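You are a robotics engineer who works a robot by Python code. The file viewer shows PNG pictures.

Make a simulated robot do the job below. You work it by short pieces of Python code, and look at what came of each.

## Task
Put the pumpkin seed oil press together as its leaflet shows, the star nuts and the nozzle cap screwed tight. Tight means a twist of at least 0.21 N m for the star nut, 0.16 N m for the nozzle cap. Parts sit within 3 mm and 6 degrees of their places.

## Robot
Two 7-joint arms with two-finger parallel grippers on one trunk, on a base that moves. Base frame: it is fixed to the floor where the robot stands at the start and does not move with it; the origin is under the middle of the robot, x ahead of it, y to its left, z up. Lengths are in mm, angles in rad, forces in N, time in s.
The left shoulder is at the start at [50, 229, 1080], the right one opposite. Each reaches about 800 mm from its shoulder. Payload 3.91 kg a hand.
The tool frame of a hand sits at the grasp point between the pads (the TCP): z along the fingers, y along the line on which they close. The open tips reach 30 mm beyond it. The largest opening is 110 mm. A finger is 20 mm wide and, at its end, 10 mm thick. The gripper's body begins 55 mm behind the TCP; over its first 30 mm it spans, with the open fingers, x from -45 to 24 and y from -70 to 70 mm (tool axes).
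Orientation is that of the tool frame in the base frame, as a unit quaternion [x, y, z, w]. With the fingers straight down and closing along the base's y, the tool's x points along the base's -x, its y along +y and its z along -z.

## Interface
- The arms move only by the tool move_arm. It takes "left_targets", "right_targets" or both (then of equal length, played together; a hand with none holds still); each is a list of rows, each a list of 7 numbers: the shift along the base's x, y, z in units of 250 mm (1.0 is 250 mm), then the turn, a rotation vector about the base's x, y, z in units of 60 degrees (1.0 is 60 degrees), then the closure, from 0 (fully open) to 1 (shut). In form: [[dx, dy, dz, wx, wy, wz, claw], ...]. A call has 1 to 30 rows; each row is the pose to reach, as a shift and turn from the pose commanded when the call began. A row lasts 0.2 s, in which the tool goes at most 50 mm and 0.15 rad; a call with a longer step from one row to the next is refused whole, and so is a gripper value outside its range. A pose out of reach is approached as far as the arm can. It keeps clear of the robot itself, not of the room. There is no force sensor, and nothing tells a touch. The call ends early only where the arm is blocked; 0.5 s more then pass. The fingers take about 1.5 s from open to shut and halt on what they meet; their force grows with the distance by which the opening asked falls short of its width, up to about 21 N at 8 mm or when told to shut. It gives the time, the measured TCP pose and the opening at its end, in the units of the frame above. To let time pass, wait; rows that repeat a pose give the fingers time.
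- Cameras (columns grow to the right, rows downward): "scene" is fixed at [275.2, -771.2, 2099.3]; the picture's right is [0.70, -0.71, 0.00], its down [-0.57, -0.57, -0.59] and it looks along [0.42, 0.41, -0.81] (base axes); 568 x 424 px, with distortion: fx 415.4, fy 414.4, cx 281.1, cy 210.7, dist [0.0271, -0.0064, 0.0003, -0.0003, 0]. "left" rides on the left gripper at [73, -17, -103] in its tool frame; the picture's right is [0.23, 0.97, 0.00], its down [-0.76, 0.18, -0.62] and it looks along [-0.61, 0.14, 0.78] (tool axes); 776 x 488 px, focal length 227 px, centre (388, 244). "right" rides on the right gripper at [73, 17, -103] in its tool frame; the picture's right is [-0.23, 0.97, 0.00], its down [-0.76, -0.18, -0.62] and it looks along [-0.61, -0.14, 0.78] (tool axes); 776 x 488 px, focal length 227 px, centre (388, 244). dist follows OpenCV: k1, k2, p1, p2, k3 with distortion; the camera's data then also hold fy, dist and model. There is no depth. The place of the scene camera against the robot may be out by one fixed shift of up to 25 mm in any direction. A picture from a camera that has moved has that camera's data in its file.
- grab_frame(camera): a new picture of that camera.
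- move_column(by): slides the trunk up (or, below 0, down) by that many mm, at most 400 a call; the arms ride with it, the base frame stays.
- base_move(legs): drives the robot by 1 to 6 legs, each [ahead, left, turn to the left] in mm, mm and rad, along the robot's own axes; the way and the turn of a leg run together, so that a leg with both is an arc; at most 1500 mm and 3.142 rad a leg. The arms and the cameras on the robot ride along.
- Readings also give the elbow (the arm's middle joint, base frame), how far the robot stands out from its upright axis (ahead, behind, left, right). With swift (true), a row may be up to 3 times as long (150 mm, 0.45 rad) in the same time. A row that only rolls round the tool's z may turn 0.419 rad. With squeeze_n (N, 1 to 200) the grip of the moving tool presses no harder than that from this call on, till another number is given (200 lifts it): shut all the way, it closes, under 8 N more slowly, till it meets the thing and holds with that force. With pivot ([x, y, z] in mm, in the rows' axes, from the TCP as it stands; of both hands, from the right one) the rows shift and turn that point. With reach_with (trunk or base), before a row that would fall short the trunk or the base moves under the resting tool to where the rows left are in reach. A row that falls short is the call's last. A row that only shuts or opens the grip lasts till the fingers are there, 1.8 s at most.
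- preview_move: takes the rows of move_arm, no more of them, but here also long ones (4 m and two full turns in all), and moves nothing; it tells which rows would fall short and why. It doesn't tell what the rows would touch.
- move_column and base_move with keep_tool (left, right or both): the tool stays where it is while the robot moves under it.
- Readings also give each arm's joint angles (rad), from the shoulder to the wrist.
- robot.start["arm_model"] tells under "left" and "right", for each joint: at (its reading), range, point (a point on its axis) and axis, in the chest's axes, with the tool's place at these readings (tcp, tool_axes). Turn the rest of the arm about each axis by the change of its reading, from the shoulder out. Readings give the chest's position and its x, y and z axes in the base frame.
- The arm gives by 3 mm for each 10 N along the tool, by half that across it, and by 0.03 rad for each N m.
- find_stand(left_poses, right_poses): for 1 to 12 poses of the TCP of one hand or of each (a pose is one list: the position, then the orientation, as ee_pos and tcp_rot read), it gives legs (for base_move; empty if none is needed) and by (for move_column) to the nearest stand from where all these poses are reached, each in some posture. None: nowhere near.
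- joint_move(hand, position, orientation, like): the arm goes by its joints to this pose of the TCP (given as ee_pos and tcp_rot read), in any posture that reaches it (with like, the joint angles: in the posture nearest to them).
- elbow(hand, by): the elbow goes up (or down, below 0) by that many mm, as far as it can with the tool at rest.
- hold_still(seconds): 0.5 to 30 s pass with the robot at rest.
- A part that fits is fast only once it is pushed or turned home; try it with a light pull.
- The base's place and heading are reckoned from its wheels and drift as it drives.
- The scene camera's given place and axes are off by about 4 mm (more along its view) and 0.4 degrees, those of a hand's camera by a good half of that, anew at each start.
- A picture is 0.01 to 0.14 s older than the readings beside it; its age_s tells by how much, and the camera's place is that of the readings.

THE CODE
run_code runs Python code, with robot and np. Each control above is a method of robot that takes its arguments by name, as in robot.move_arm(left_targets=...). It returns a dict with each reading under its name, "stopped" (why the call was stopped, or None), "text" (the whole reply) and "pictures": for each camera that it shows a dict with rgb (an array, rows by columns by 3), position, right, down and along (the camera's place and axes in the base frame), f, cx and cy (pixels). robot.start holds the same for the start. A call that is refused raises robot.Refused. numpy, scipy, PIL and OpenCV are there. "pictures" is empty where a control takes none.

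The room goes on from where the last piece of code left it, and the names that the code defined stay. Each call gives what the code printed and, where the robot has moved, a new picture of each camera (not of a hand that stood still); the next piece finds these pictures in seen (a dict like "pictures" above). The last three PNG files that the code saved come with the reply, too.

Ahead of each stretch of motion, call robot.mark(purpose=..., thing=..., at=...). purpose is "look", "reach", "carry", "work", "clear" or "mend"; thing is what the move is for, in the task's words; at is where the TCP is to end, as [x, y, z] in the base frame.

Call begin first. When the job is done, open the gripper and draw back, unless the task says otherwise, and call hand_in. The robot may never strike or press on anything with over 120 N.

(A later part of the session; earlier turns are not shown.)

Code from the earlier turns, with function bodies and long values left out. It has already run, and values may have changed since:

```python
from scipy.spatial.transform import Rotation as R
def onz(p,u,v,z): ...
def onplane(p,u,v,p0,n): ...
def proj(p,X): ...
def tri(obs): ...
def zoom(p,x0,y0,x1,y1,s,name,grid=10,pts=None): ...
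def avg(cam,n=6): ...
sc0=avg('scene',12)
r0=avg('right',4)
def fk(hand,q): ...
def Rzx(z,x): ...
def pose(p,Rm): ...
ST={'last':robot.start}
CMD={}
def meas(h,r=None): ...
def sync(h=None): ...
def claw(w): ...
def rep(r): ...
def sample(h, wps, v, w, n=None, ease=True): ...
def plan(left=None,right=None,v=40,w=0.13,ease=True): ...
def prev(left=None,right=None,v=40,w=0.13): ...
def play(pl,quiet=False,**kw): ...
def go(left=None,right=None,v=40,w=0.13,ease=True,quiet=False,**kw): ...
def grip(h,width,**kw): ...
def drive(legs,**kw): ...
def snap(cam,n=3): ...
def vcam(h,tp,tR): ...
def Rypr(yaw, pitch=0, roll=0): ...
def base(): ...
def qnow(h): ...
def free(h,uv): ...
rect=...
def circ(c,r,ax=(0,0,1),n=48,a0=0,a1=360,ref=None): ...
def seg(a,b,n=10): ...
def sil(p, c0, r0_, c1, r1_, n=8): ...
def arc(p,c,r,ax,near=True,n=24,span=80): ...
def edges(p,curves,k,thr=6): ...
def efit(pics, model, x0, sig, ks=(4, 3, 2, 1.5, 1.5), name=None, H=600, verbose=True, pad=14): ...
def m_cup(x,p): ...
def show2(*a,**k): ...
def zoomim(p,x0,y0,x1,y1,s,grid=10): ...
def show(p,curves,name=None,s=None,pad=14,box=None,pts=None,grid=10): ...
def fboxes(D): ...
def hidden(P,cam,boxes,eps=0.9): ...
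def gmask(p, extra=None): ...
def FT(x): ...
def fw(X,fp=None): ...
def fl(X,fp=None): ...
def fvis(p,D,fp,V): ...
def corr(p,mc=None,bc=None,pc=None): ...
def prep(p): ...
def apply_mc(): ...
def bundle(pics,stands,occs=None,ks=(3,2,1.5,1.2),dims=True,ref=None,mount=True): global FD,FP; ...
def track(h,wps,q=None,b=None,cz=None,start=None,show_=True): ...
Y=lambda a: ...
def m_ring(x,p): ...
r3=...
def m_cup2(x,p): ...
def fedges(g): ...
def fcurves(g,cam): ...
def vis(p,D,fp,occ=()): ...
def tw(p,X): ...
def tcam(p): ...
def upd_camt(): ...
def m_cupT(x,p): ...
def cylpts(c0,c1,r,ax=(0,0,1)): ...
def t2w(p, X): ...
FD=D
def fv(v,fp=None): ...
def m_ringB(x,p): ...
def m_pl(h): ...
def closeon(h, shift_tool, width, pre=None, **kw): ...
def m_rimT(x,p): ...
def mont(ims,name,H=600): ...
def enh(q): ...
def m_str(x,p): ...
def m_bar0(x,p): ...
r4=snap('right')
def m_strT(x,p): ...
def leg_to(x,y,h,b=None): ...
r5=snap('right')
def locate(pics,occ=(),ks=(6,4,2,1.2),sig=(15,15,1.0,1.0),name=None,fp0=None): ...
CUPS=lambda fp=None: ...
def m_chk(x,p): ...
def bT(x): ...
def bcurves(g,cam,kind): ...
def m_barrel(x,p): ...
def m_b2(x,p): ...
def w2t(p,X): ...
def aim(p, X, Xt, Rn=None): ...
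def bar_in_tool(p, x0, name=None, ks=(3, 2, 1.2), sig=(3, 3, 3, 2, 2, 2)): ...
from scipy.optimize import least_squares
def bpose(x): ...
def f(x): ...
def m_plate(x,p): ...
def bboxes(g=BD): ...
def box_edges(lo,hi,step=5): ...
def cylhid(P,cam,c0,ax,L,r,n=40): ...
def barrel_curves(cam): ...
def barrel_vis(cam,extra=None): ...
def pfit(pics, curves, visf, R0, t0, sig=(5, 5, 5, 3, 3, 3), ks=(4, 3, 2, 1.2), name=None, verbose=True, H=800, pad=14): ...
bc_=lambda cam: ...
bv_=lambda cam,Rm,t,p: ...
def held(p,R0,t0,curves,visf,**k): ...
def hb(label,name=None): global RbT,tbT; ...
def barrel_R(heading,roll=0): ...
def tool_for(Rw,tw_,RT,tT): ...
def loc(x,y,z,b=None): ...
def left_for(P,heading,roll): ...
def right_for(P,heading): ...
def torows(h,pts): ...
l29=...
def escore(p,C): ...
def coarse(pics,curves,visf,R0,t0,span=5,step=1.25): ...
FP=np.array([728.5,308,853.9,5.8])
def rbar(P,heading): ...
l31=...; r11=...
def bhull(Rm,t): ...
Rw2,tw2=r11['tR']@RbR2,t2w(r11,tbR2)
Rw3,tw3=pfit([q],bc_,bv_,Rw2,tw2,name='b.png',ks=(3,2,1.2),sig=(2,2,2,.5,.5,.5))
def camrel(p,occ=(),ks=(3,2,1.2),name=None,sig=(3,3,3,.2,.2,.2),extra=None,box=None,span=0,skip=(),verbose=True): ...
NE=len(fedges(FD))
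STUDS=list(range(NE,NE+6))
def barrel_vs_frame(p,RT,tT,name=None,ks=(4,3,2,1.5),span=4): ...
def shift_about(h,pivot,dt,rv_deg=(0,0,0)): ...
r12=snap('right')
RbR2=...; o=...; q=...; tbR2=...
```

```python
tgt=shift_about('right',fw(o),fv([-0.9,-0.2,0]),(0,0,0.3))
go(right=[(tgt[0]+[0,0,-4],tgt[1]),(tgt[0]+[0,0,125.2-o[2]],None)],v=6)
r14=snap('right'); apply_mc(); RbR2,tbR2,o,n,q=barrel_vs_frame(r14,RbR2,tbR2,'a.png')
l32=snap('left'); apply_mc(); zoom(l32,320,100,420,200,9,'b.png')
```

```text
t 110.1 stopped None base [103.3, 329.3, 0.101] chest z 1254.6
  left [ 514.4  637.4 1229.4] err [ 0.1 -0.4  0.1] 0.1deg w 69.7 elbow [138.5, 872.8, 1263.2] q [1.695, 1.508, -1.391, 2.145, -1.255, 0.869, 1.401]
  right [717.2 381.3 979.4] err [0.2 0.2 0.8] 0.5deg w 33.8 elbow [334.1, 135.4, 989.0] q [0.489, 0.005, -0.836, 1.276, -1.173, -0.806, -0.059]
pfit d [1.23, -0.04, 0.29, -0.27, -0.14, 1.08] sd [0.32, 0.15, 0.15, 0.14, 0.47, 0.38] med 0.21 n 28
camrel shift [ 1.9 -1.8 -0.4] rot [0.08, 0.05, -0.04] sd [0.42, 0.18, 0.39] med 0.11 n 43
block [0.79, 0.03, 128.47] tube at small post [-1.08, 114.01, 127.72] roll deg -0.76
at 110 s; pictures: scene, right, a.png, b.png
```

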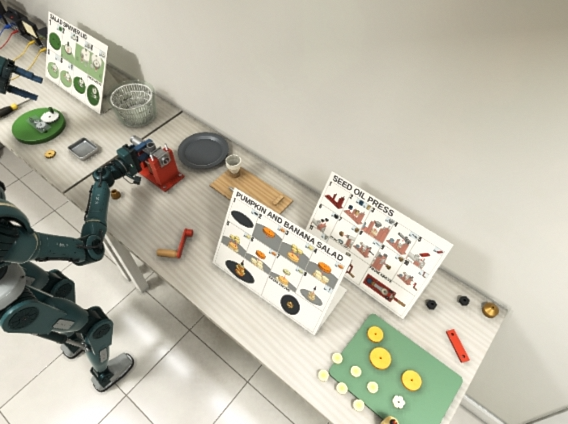

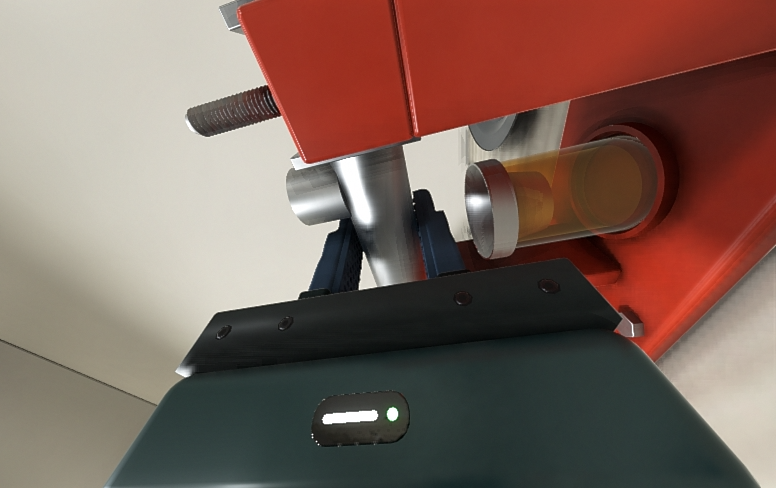

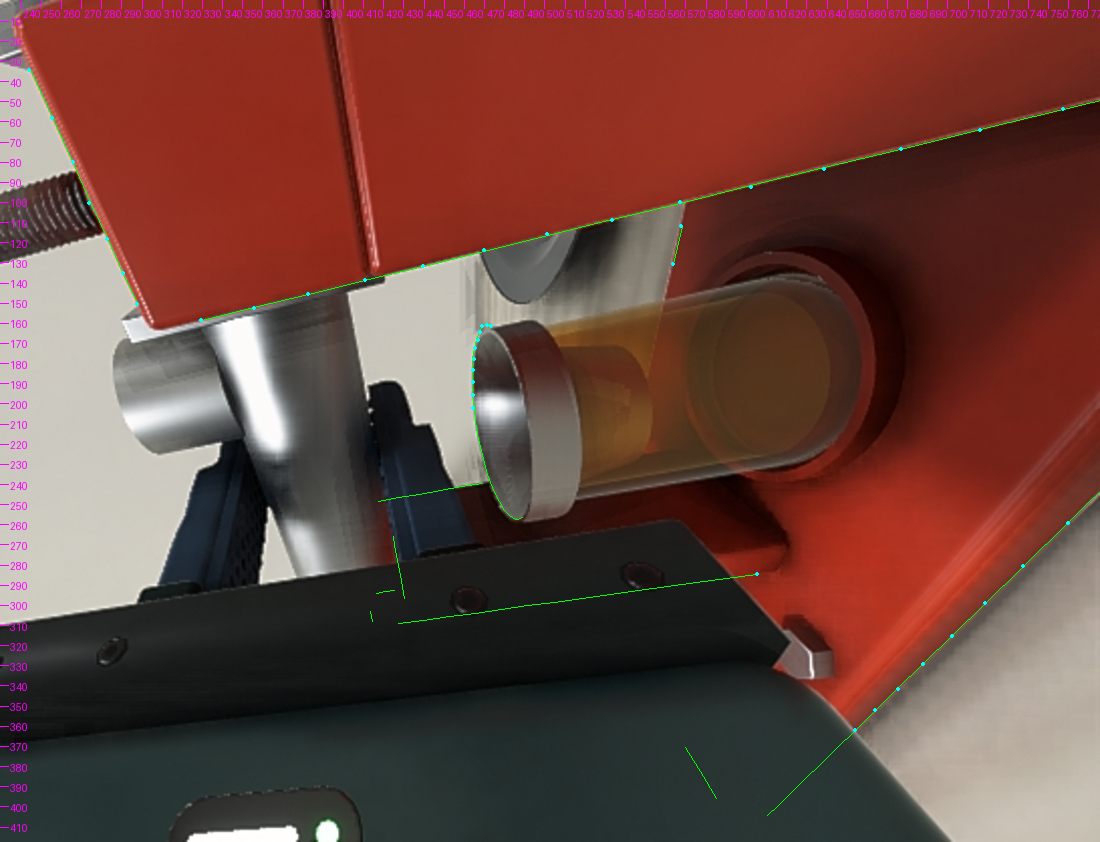

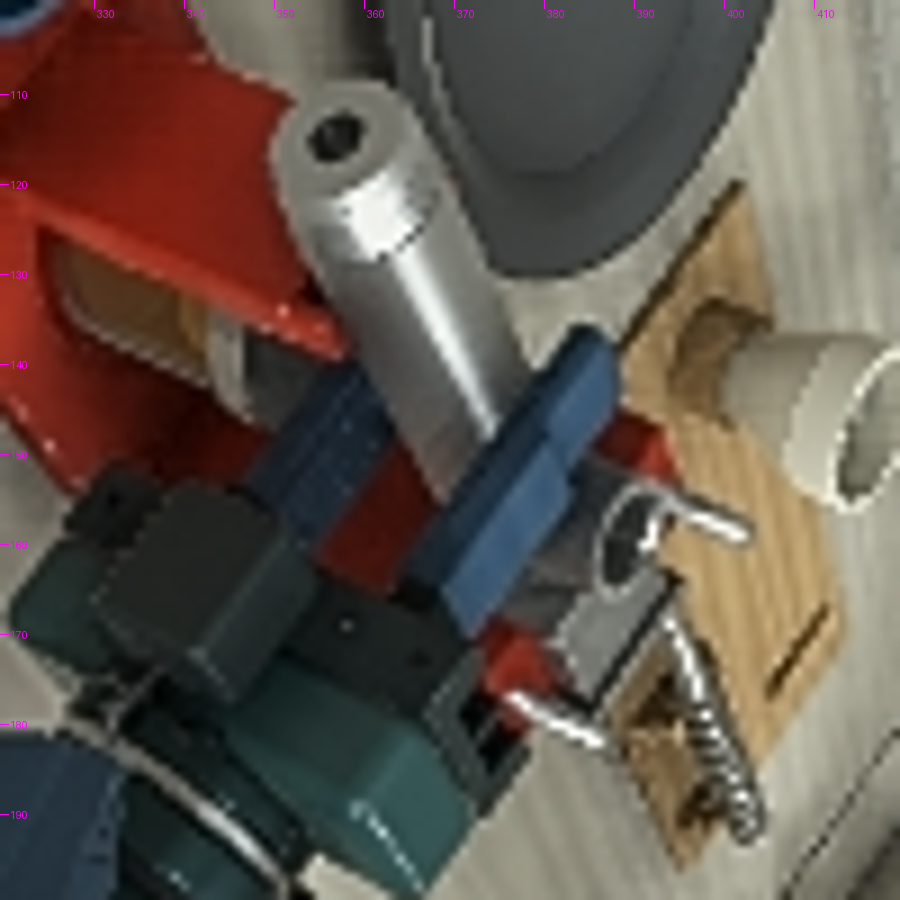

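```python
print('seam',fl(onplane(q,405,80,fw([-43.7,0,0]),fv([1,0,0]))))
robot.mark(purpose='clear',thing='barrel',at=list(fw([-110,71,135])))
p0,R0,_=CMD['right']
play({'right':[(p0+[0,0,1.5],R0,claw(36)),(p0+[0,0,2.5],R0,claw(48))]},quiet=True)
go(right=[(p0+[0,0,3]-R0[:,2]*50,None,None,20),(p0+[0,0,45]-R0[:,2]*110,None)],v=30)
r15=snap('right'); l33=snap('left'); apply_mc()
RF=lambda fp=None:FT(FP if fp is None else fp)[0]
BH=lambda fp=None:bhull(RF(fp),fw([0,0,127.5],fp))
def bv_world(cam,Rm,t,pp): return barrel_vis(cam,lambda c: hidden(fl(c@Rm.T+t),fl(pp['position']),fboxes(FD)+[((s*34-5,-5,135),(s*34+5,5,173)) for s in (-1,1)],-0.5))
gmask(r15,CUPS()+BH()[1:]); q=camrel(r15,span=4,ks=(3,2,1.2),name='b.png',occ=[((-20,-18,108),(20,18,148))]); gmask(q)
Rb,t=pfit([q],bc_,bv_world,RF(),fw([0,0,127.5]),name='a.png'); print(fl(t),fl(t+Rb@[0,114,0]),fl(t+Rb@[0,0,100]))
```

```text
seam [-43.7   3.3 107.5]
t 113.3 stopped None base [103.3, 329.3, 0.101] chest z 1254.6
  left [ 513.8  637.6 1229.5] err [-0.5 -0.2  0.2] 0.1deg w 69.7 elbow [138.5, 872.8, 1263.2] q [1.695, 1.508, -1.391, 2.145, -1.255, 0.869, 1.401]
  right [ 608.2  369.9 1025.1] err [ 0.8 -1.9  1. ] 0.2deg w 47.9 elbow [265.8, 103.8, 954.1] q [0.244, 0.086, -0.881, 1.785, -1.101, -0.988, -0.375]
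camrel shift [ 0.8 -2.2 -0.2] rot [0.12, -0.05, 0.16] sd [0.5, 0.39, 0.33] med 0.28 n 94
pfit d [1.05, -0.36, -0.23, 0.1, -0.61, 0.5] sd [0.51, 0.12, 0.07, 0.11, 0.25, 0.34] med 0.23 n 107
[  1.1  -0.4 127.3] [  0.1 113.6 127.5] [ -0.   -0.5 227.3]
at 113 s; pictures: scene, right, b.png, a.png
```

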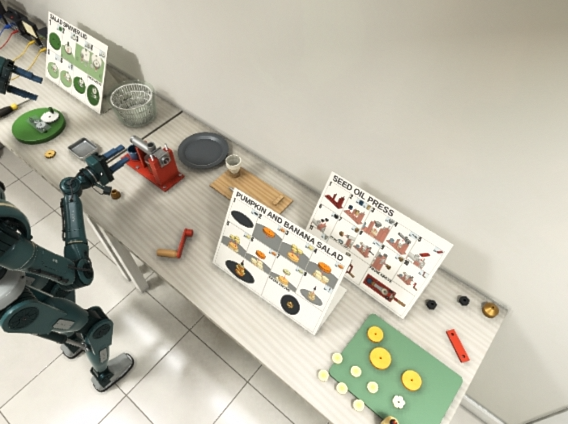

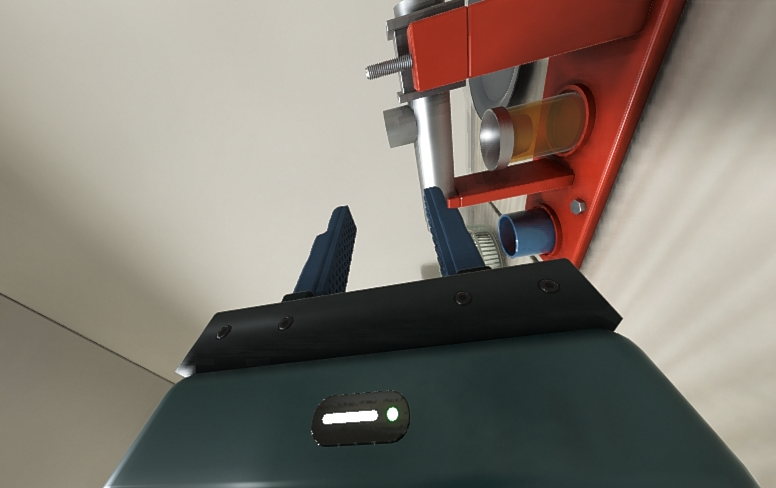

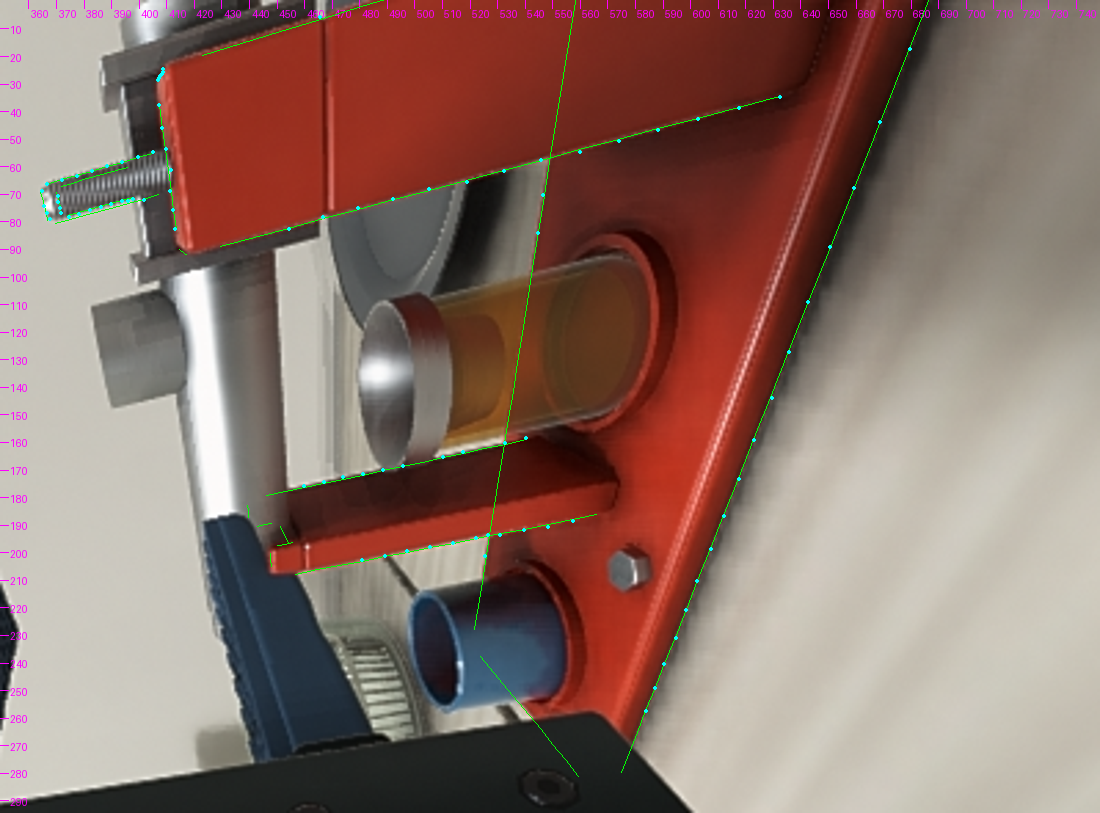

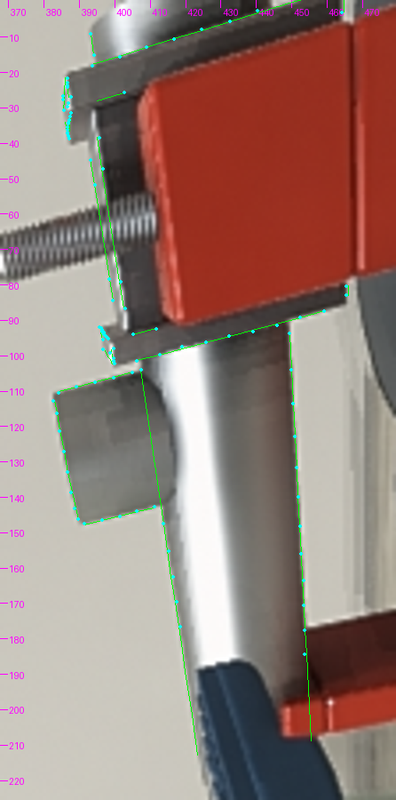

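```python
zoom(r4,50,180,190,280,9,'a.png')
for k,(u,v,z) in {'nut1':(431,304,862),'nut2':(463.5,300,862),'cap':(490,309,860),'bar1':(452.5,333.5,858),'bar2':(463.5,356,858),'tcorner':(507,309,850),'tend':(461,400,850),'bb1':(466,396,0),'bb2':(505,423,0),'leafTR':(453,244.5,1118),'leafBR':(402,318.5,850)}.items(): print(k,onz(sc0,u,v,z))
print('cap',tri([(r4,147,250),(sc0,490,309)]))
print('other table foot',onz(r5,18,128,0),onz(r5,225,225,0),'our leg',onz(r5,290,72,0),'corner',onz(r5,197,208,850))
print('skewer top',tri([(r0,87.5,342.5),(r5,247,249)]))
print('other table corner',[onz(r5,185,333,z) for z in (750,850)],[onz(r5,0,302,z) for z in (750,850)])
zoom(l29,150,20,360,280,4,'b.png')
```

```text
nut1 [1008.1 -716.8  862. ]
nut2 [1093.5 -781.9  862. ]
cap [1126.8 -856.1  860. ]
bar1 [ 974.6 -815.6  858. ]
bar2 [ 938.  -874.2  858. ]
tcorner [1171.8 -894.5  850. ]
tend [ 829.1 -932.9  850. ]
bb1 [ 1230.4 -1055.9     0. ]
bb2 [ 1253.8 -1238.      0. ]
leafTR [1053.5 -671.  1118. ]
leafBR [ 908.8 -679.4  850. ]
cap (array([1119.9, -856.2,  867.9]), [1.5, 1.5])
other table foot [  237.2 -2299.2     0. ] [ 1217.7 -2122.3     0. ] our leg [ 597.8 -892.8    0. ] corner [ 553.7 -957.4  850. ]
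skewer top (array([ 627. , -838.6,  963.5]), [0.9, 0.9])
other table corner [array([ 1455.9, -2525.4,   750. ]), array([ 1238.2, -2109.3,   850. ])] [array([  624.4, -2529.5,   750. ]), array([  569.1, -2112.6,   850. ])]
at 113 s; pictures: a.png, b.png
```

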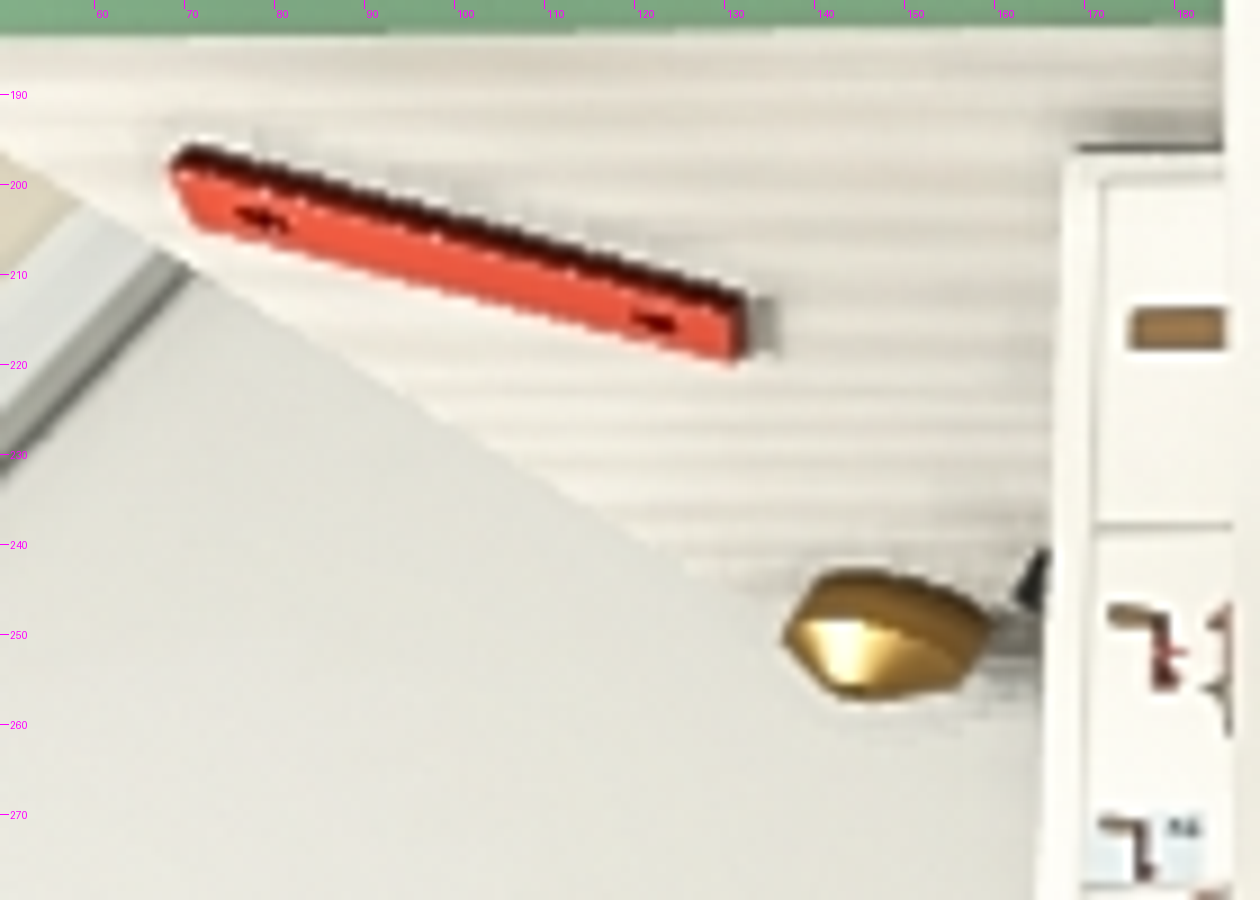

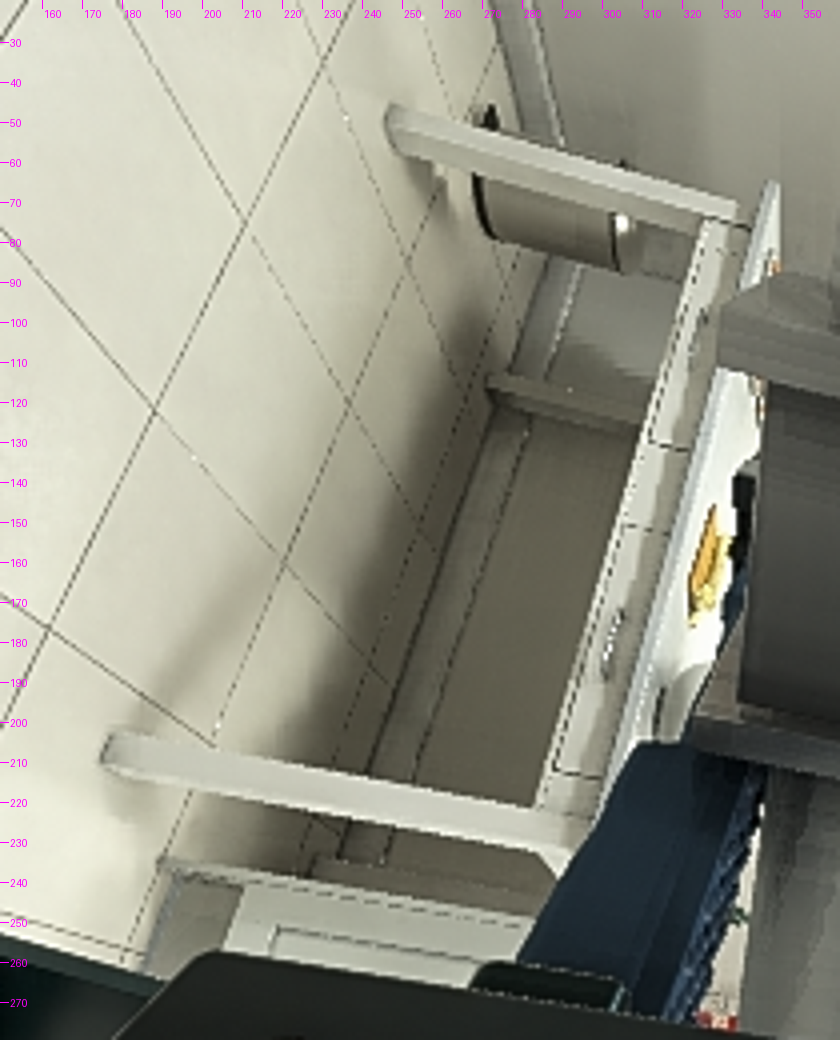

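```python
b=base(); hb_=np.degrees(b[2])
RB=[(loc(430,0,1100),Rypr(45+hb_,80,270)),(loc(420,-90,1160),Rypr(60+hb_,45,250)),(loc(420,-190,1200),Rypr(-150+hb_),claw(60))]
print(np.round(Rypr(hb_,90,270).T,2).tolist(),np.round(CMD['right'][1].T,2).tolist())
track('right',RB)
LB=[(loc(440,200,1200),Rypr(120+hb_),0)]
track('left',LB)
r=prev(left=LB,right=RB,w=0.14)
```

```text
[[0.1, -0.99, 0.0], [-0.0, -0.0, -1.0], [0.99, 0.1, -0.0]] [[0.08, -1.0, 0.01], [-0.0, -0.01, -1.0], [1.0, 0.08, -0.01]]
right [ 531.1  372.7 1100. ] [0.64, 0.68, -1.07, 2.28, 0.05, -0.7, -0.72] err 0.0 elbow [ 352.4  -57.2 1058.1]
right [ 530.2  282.1 1160. ] [1.31, 0.96, -1.12, 2.22, 1.44, -1.07, -1.71] err 0.0 elbow [ 388.3 -116.6 1212.9]
right [ 540.3  182.6 1200. ] [1.65, 0.78, -1.22, 1.86, 1.75, -1.94, -2.54] err 0.0 elbow [ 428.2  -73.4 1279.1]
left [ 520.9  572.6 1200. ] [1.84, 0.8, -1.48, 1.79, -1.32, 1.8, -0.03] err 0.0 elbow [ 328.9  792.4 1317. ]
21 rows: every row is in reach
at 113 s; pictures: scene
```

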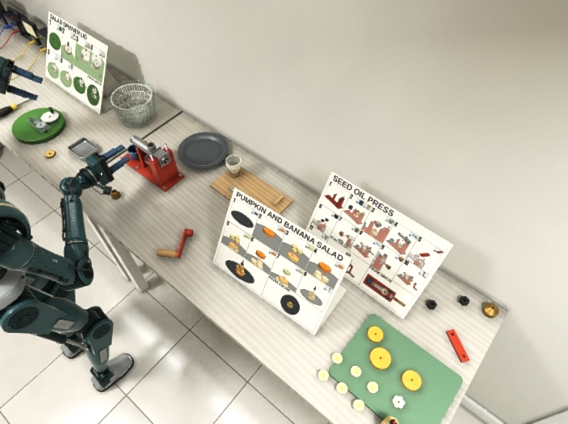

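```python
RB=[(loc(450,0,1100),Rypr(10+hb_,70,270)),(loc(440,-90,1150),Rypr(20+hb_,35,290)),(loc(440,-170,1170),Rypr(50+hb_),claw(60))]
LB=[(loc(440,180,1170),Rypr(90+hb_),0)]
track('right',RB); track('left',LB)
r=prev(left=LB,right=RB,w=0.14)
if 'short' not in r['text']:
    robot.mark(purpose='reach',thing='clamp bar and star nut',at=[956,-845,880])
    go(left=LB,right=RB,w=0.14)
    A_=(230,-1150,0.45); S4=(680,-1245,1.1)
    legs=[leg_to(*A_),leg_to(*S4,b=A_)]; print(legs)
    for x in legs: print(np.hypot(x[0],x[1]))
```

```text
right [ 551.   374.7 1100. ] [0.35, 0.06, -0.86, 2.2, -0.46, -1.42, -0.94] err 0.0 elbow [295.7 114.8 968. ]
right [ 550.1  284.1 1150. ] [0.94, 0.4, -0.68, 2.21, 0.76, -1.99, -0.47] err 0.0 elbow [ 429.1   23.9 1094.4]
right [ 558.2  204.5 1170. ] [1.47, 0.67, -1.1, 1.81, 1.59, -1.99, 0.25] err 0.0 elbow [ 446.   -46.5 1238.2]
left [ 522.9  552.7 1170. ] [1.77, 0.77, -1.49, 1.82, -1.37, 1.75, -0.5] err 0.0 elbow [ 340.6  785.2 1303.6]
20 rows: every row is in reach
t 119.9 stopped None base [103.3, 329.3, 0.101] chest z 1255.8
  left [ 523.8  551.8 1171.2] err [ 0.9 -0.9  1.2] 0.2deg w 108.4 elbow [340.8, 786.7, 1303.1] q [1.761, 0.763, -1.475, 1.815, -1.377, 1.758, -0.497]
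  right [ 559.   202.9 1169.9] err [ 0.8 -1.6 -0.1] 0.1deg w 60.5 elbow [436.3, -61.4, 1286.6] q [1.682, 0.74, -1.379, 1.817, 1.719, -1.806, 0.234]
[[-281.9177039421123, -1465.4062123189383, 0.349], [259.5617348326603, -389.56405509501064, 0.6500000000000001]]
1492.2777753819594
468.11584806691684
at 120 s; pictures: scene, right, left
```

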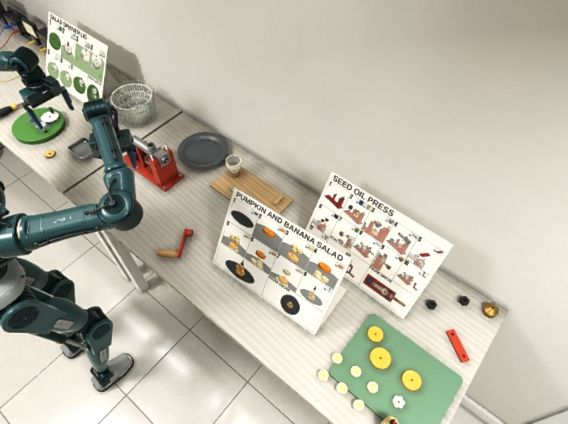

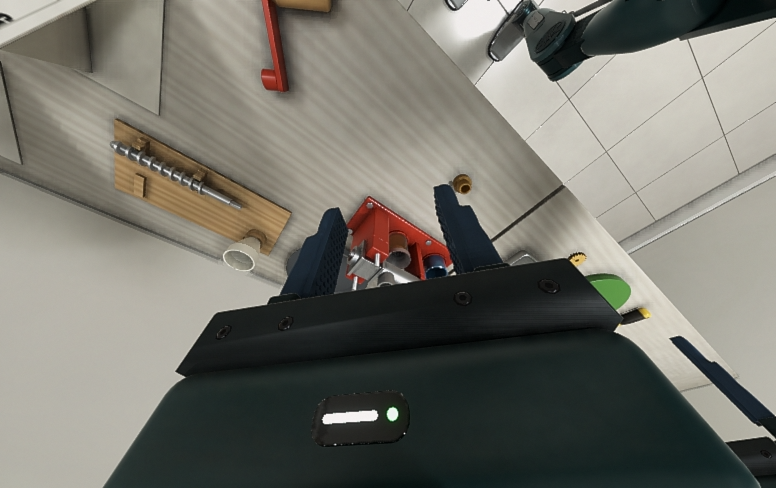

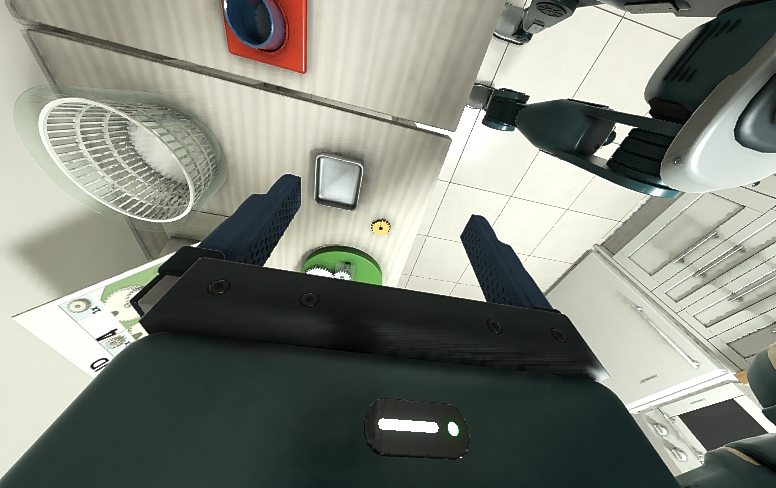

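```python
drive([legs[0]])
b=base(); hb_=np.degrees(b[2])
RB=[(loc(575,-110,1170),Rypr(33+hb_,12,0),claw(55))]
track('right',RB); r=prev(right=RB)
if 'short' not in r['text']:
    go(right=RB)
    el=R.from_euler('z',-b[2]).apply(np.array(ST['last']['right_elbow'])-[b[0],b[1],0]); print('elbow local',el,'at S4',loc(*el,S4))
```

```text
t 132.8 stopped None base [233.0, -1118.2, 0.462] chest z 1256.3
  left [ 548.6 -765.9 1170.2] err [0. 0. 0.] 0.0deg w 108.4 elbow [298.6, -609.5, 1302.7] q [1.761, 0.761, -1.477, 1.812, -1.377, 1.758, -0.497]
  right [  703.3 -1080.9  1168.7] err [0. 0. 0.] 0.0deg w 60.5 elbow [677.8, -1372.8, 1288.5] q [1.682, 0.738, -1.379, 1.817, 1.719, -1.806, 0.234]
right [ 796.7 -960.4 1170. ] [1.67, 0.44, -1.41, 1.29, 1.54, -1.59, 0.29] err 0.0 elbow [  687.6 -1273.6  1288.6]
6 rows: every row is in reach
t 134.4 stopped None base [233.0, -1118.3, 0.462] chest z 1261.5
  left [ 548.3 -765.9 1170.1] err [-0.3  0.  -0.1] 0.0deg w 108.4 elbow [299.7, -609.6, 1304.9] q [1.752, 0.763, -1.482, 1.819, -1.386, 1.747, -0.497]
  right [ 795.3 -960.8 1170.2] err [-1.4 -0.4  0.2] 0.1deg w 55.9 elbow [683.7, -1275.2, 1284.6] q [1.648, 0.417, -1.382, 1.281, 1.517, -1.602, 0.281]
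elbow local [ 333.5 -341.4 1284.6] at S4 [ 1135.5 -1102.7  1284.6]
at 134 s; pictures: scene, right, left
```

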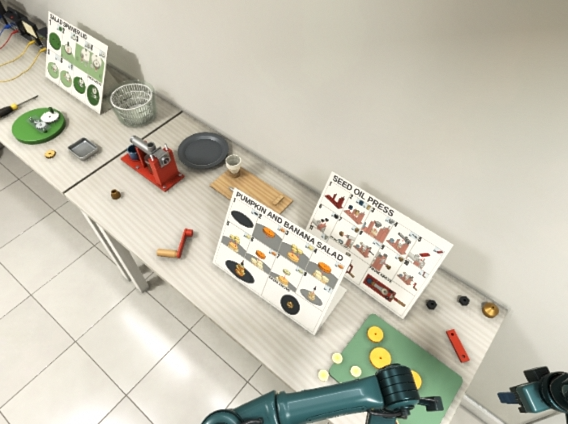

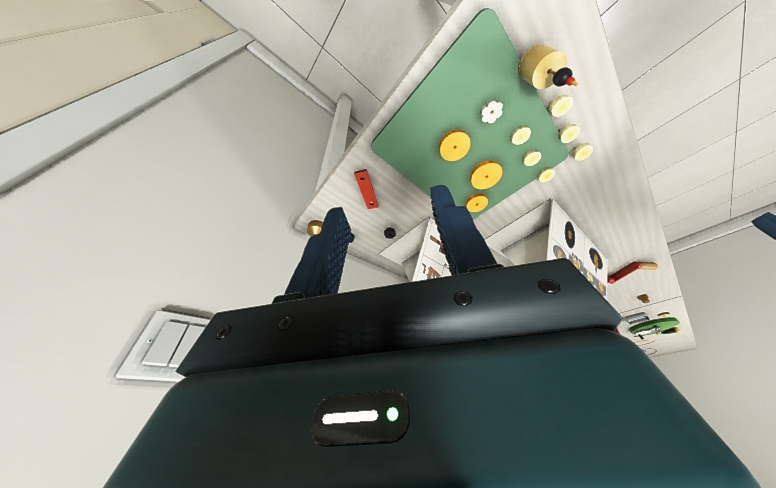

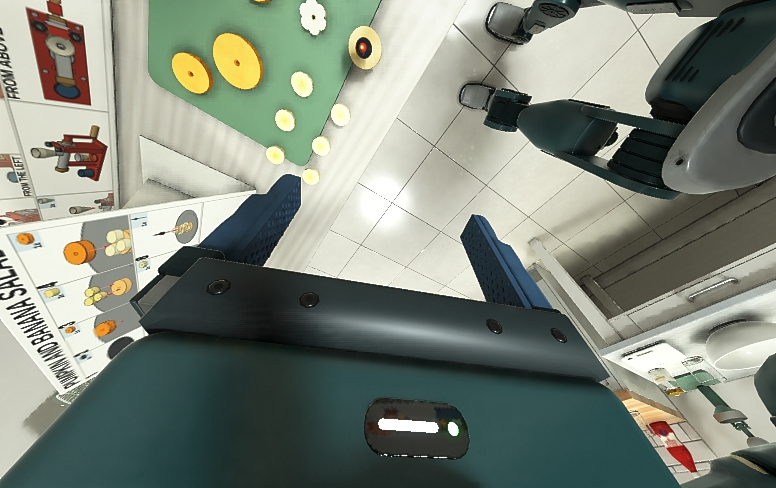

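```python
r16=snap('right'); l34=snap('left'); apply_mc()
print('bar holes',onz(r16,362,178.5,858),onz(r16,371,202,858),'nut1',onz(r16,390,233,862))
print('wall foot',onz(r16,250,42,0),onz(r16,300,82,0),onz(r16,330,105,0),'leg',onz(r16,345,97,0))
print('switch',tri([(r16,178,344),(r4,33,366)]),tri([(r4,33,366),(r3,99,373)]))
W0=np.array([1124,0,0.]);Wn=np.array([1,0.1,0])
print([onplane(r16,*uv,W0,Wn) for uv in [(178,344),(157,310),(113,377),(0,190),(0,130)]])
print('table corner',onz(r16,292,229,850))
im=rect(l34,np.array([[1024,-250,1118],[1053.5,-671,1118],[908.8,-679,850],[880,-259,850]]),1400,990,'a.png')
```

```text
bar holes [ 942.8 -860.   858. ] [ 974.5 -805.   858. ] nut1 [1012.3 -702.   862. ]
wall foot [ 1228.1 -1245.5     0. ] [ 1206.9 -1032.8     0. ] [1187.8 -881.1    0. ] leg [1107.6 -851.5    0. ]
switch (array([1169.8, -989. , 1149. ]), [0.3, 0.3]) (array([ 1197.1, -1017.8,  1142.6]), [2.2, 2.2])
[array([1222.4, -983.8, 1135.7]), array([ 1226.9, -1029.5,  1091.5]), array([ 1227.1, -1031. ,  1184.1]), array([ 1249.3, -1252.9,   972.5]), array([ 1255.4, -1313.8,   875.5])]
table corner [1182.2 -883.2  850. ]
at 134 s; pictures: a.png
```

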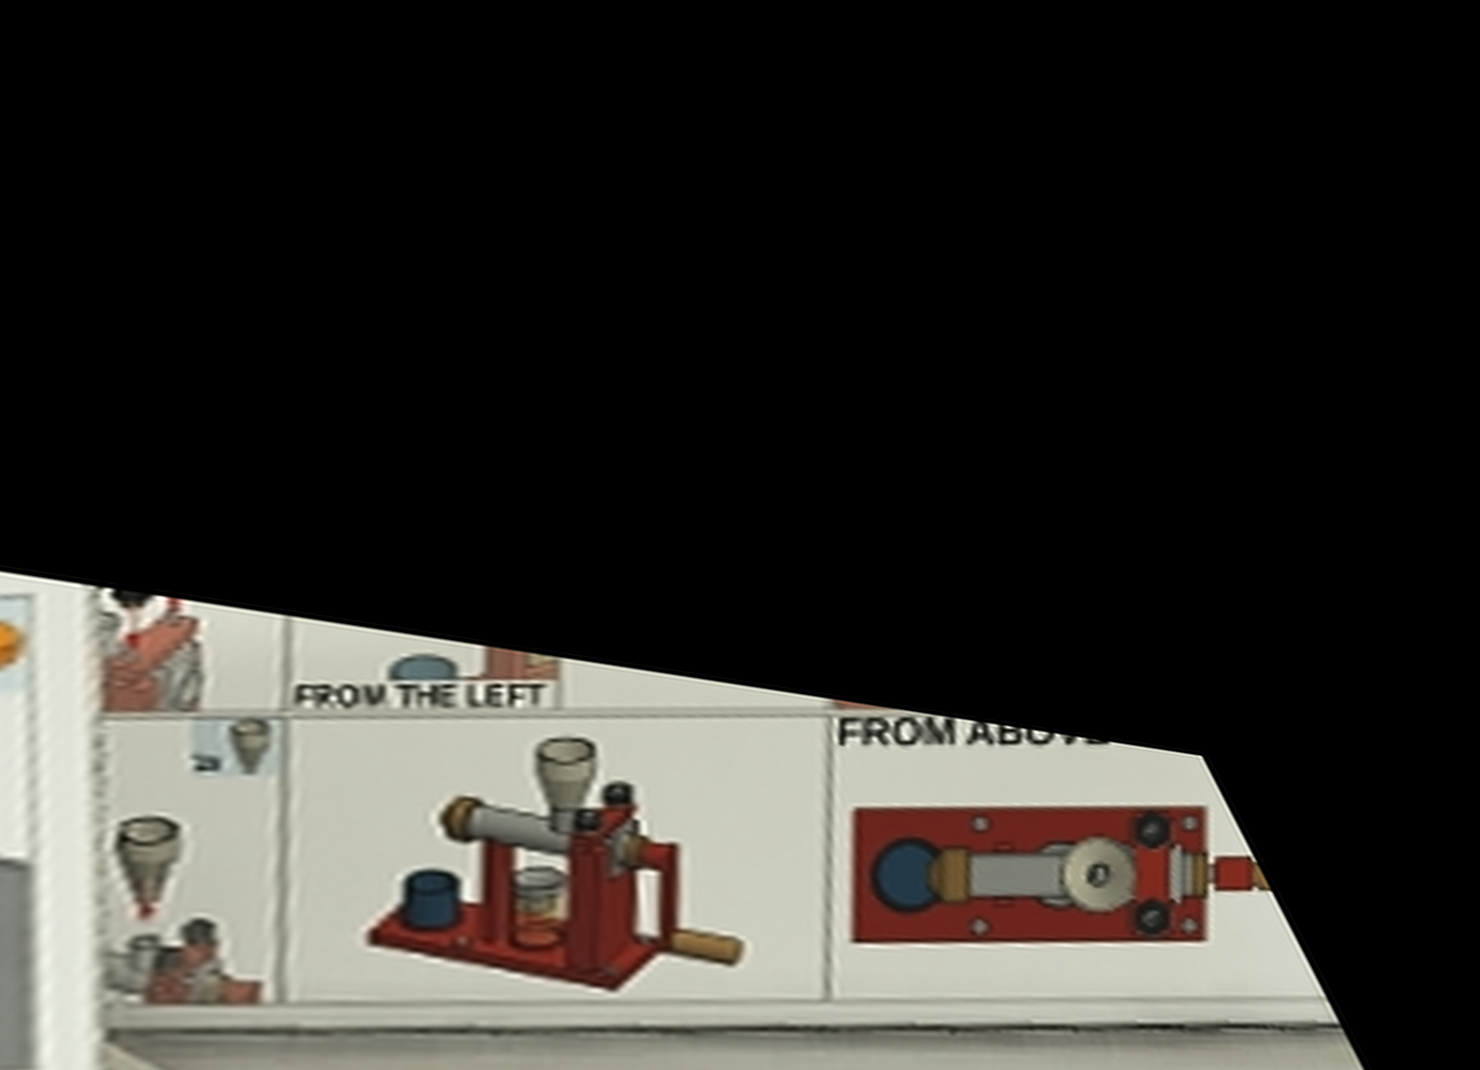

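```python
S4=(668,-1243,1.12)
print('elbow',loc(*el,S4),'hand',loc(575,-110,1170,S4))
drive([leg_to(*S4)])
r=robot.move_column(by=-100); ST['last']=r; sync(); rep(r)
r17=snap('right'); l35=snap('left'); apply_mc()
```

```text
elbow [ 1120.6 -1091.6  1284.6] hand [1017.5 -773.4 1170. ]
t 138.3 stopped None base [663.2, -1251.8, 1.106] chest z 1261.5
  left [ 698.4 -774.9 1171.9] err [0. 0. 0.] 0.0deg w 108.4 elbow [405.1, -804.5, 1305.6] q [1.752, 0.763, -1.482, 1.819, -1.386, 1.747, -0.497]
  right [1012.  -779.6 1170.2] err [0. 0. 0.] 0.0deg w 55.9 elbow [1116.7, -1094.0, 1286.4] q [1.648, 0.417, -1.382, 1.283, 1.517, -1.602, 0.281]
t 140.0 stopped None base [662.9, -1251.8, 1.106] chest z 1160.2
  left [ 697.4 -776.9 1071.6] err [0. 0. 0.] 0.0deg w 108.4 elbow [405.1, -802.0, 1205.4] q [1.761, 0.763, -1.484, 1.817, -1.381, 1.749, -0.497]
  right [1011.4 -780.8 1070.3] err [0. 0. 0.] 0.0deg w 55.9 elbow [1114.0, -1094.8, 1187.6] q [1.655, 0.417, -1.386, 1.279, 1.524, -1.602, 0.281]
at 140 s; pictures: scene, right, left
```

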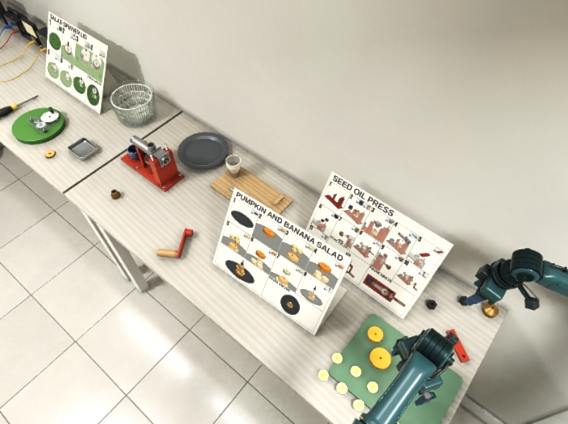

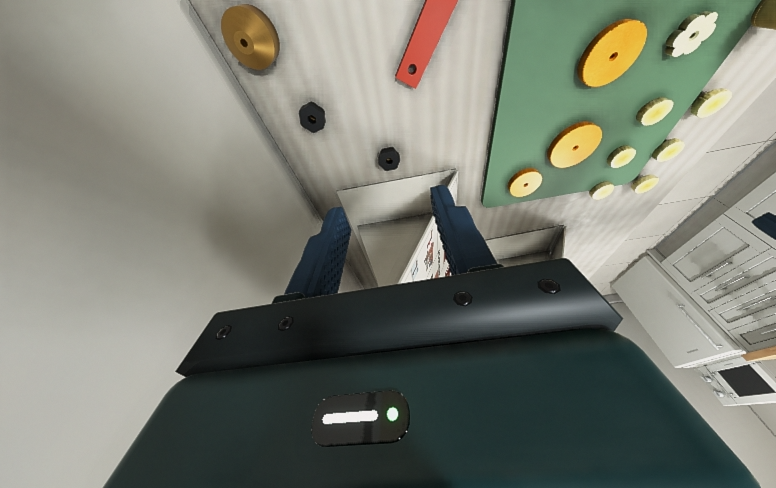

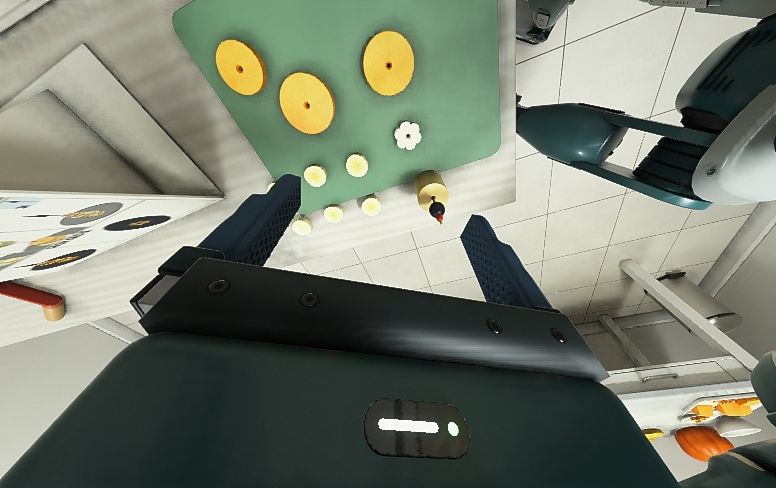

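```python
mont([zoomim(r17,290,95,335,140,14),zoomim(r17,368,138,410,180,15),zoomim(r17,212,0,290,78,8)],'a.png')
zoom(r17,325,150,475,295,7,'b.png')
print('nut1',tri([(r17,389,159),(r16,390,233)]),onz(r17,389,159,866),'nut2',onz(r17,312,118,866),'cap',onz(r17,244,43.5,880),'bar hole',onz(r17,412,69,858))
print('leaf foot',onz(r17,456,170,850),'prop',onz(r17,337,190,850))
```

```text
nut1 (array([1006.5, -709. ,  870.3]), [0.1, 0.1]) [1006.5 -706.7  866. ] nut2 [1092.1 -770.9  866. ] cap [1125.8 -844.4  880. ] bar hole [ 971.5 -802.8  858. ]
leaf foot [ 905.4 -665.6  850. ] prop [1096.2 -654.4  850. ]
at 140 s; pictures: a.png, b.png
```

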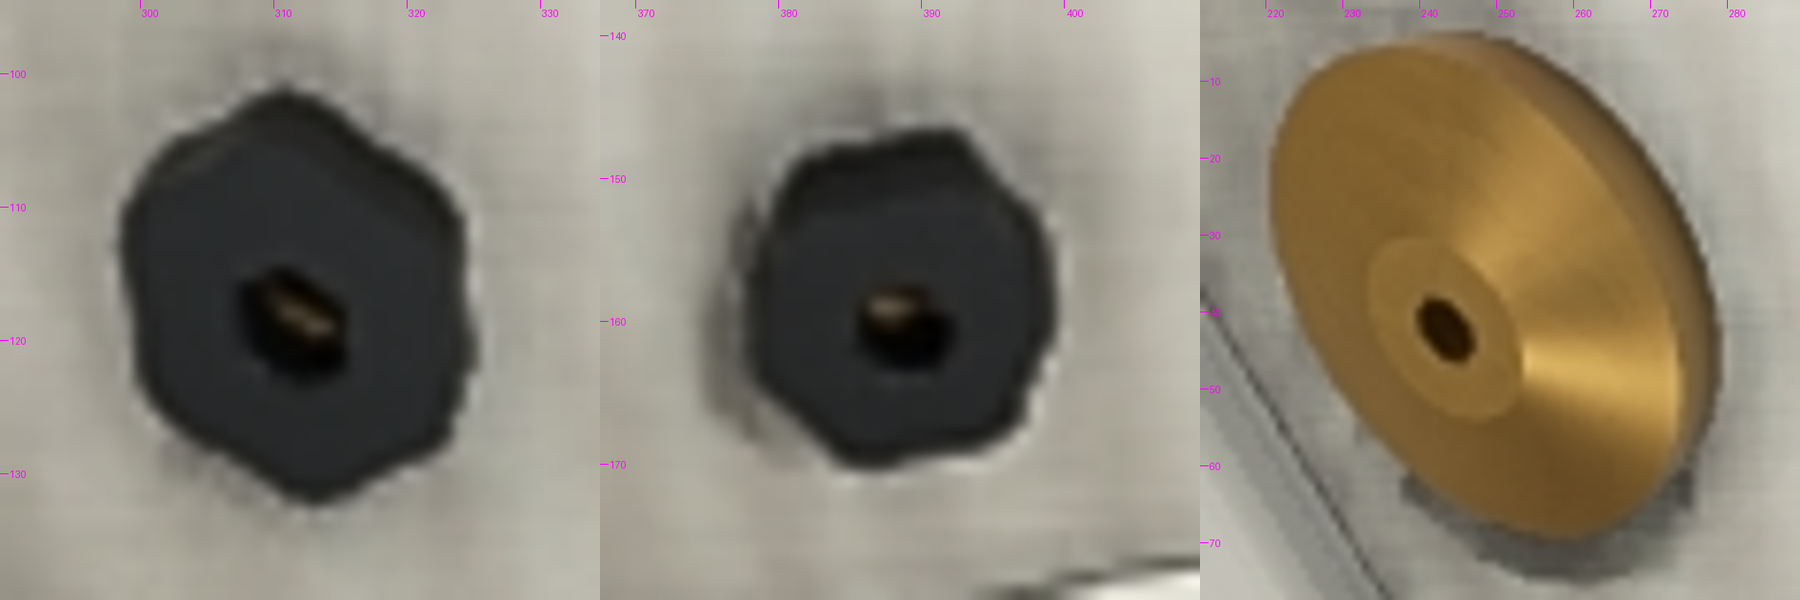

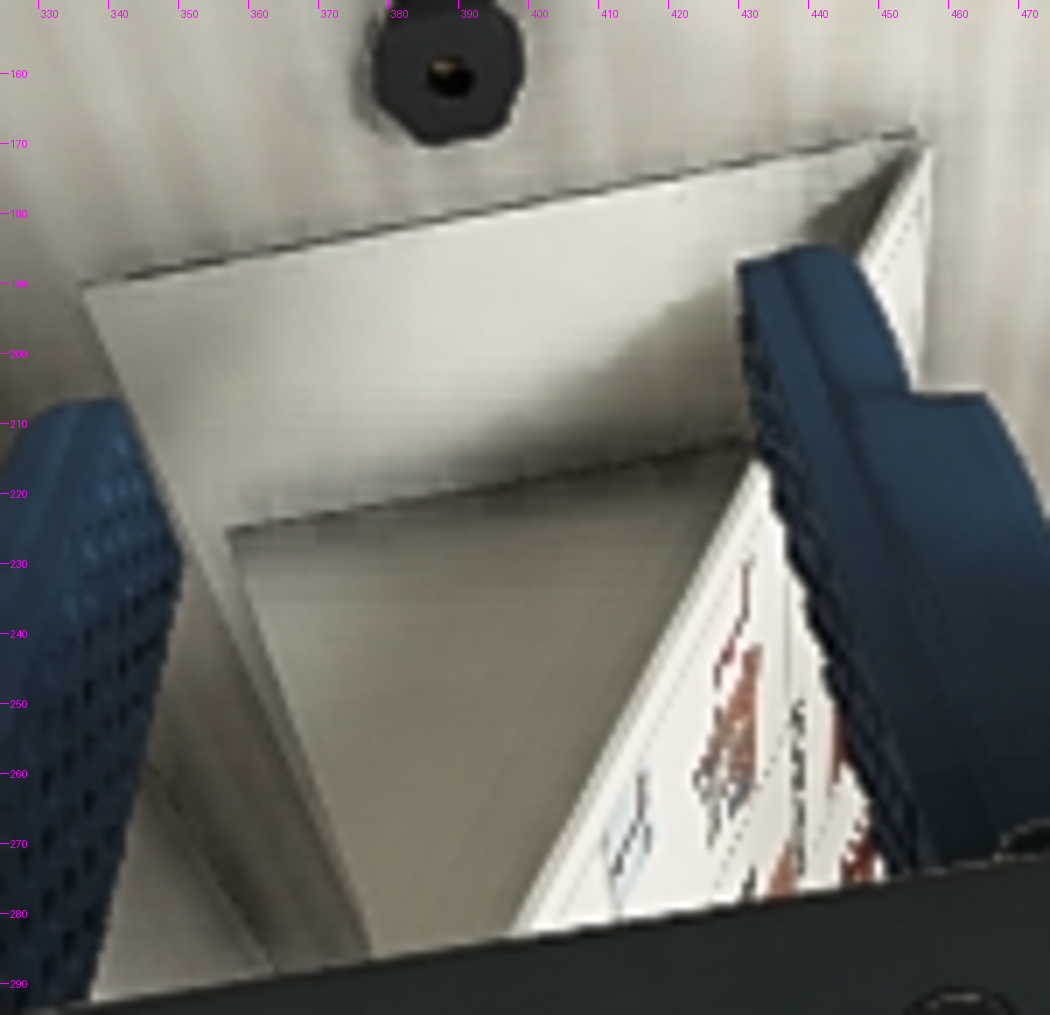

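```python
def star(c,r0,am,ph,a0,a1,n,Rm=np.eye(3)):
    t=np.radians(np.linspace(a0,a1,n)); r=r0+am*np.cos(6*(t-np.radians(ph)))
    return np.array(c,float)+np.c_[r*np.cos(t),r*np.sin(t),0*t]@Rm.T
def m_nut(x,p):
    cx,cy,z0,z1,r0,am,ph,rh=x; d=p['position']-np.array([cx,cy,z1]); a=np.degrees(np.arctan2(d[1],d[0])); a=p.setdefault('_a%d'%round(cx/50),a)
    return [star([cx,cy,z1],r0,am,ph,a+95,a+265,30),star([cx,cy,z0],r0,am,ph,a-70,a+70,24),circ([cx,cy,z1],rh,n=8,a0=a+100,a1=a+260)]
res={}
for k,(u,v) in {'n1':(388.8,160.5),'n2':(311.7,119)}.items():
    c=onz(r17,u,v,868); best=None
    for ph in range(0,60,5):
        x0=[c[0],c[1],851,868,13.3,0.7,ph,4]; s=escore(r17,m_nut(x0,r17))
        if best is None or s>best[0]: best=(s,x0)
    res[k]=efit([r17],m_nut,best[1],[2,2,3,2,1.5,.5,15,1],ks=(2,1.5,1.2),name={'n1':'a.png','n2':'b.png'}[k],pad=5)
```

```text
fit [1007.12, -704.26, 854.85, 867.13, 14.45, 0.76, 4.99, 4.0] sd [0.15, 0.88, 1.78, 1.54, 0.29, 0.15, 1.91, 0.38] med px [0.07] [62]
fit [1093.21, -769.84, 854.12, 867.22, 14.38, 0.76, 16.85, 4.14] sd [0.48, 0.56, 1.85, 1.59, 0.24, 0.12, 1.49, 0.31] med px [0.06] [62]
at 140 s; pictures: a.png, b.png
```

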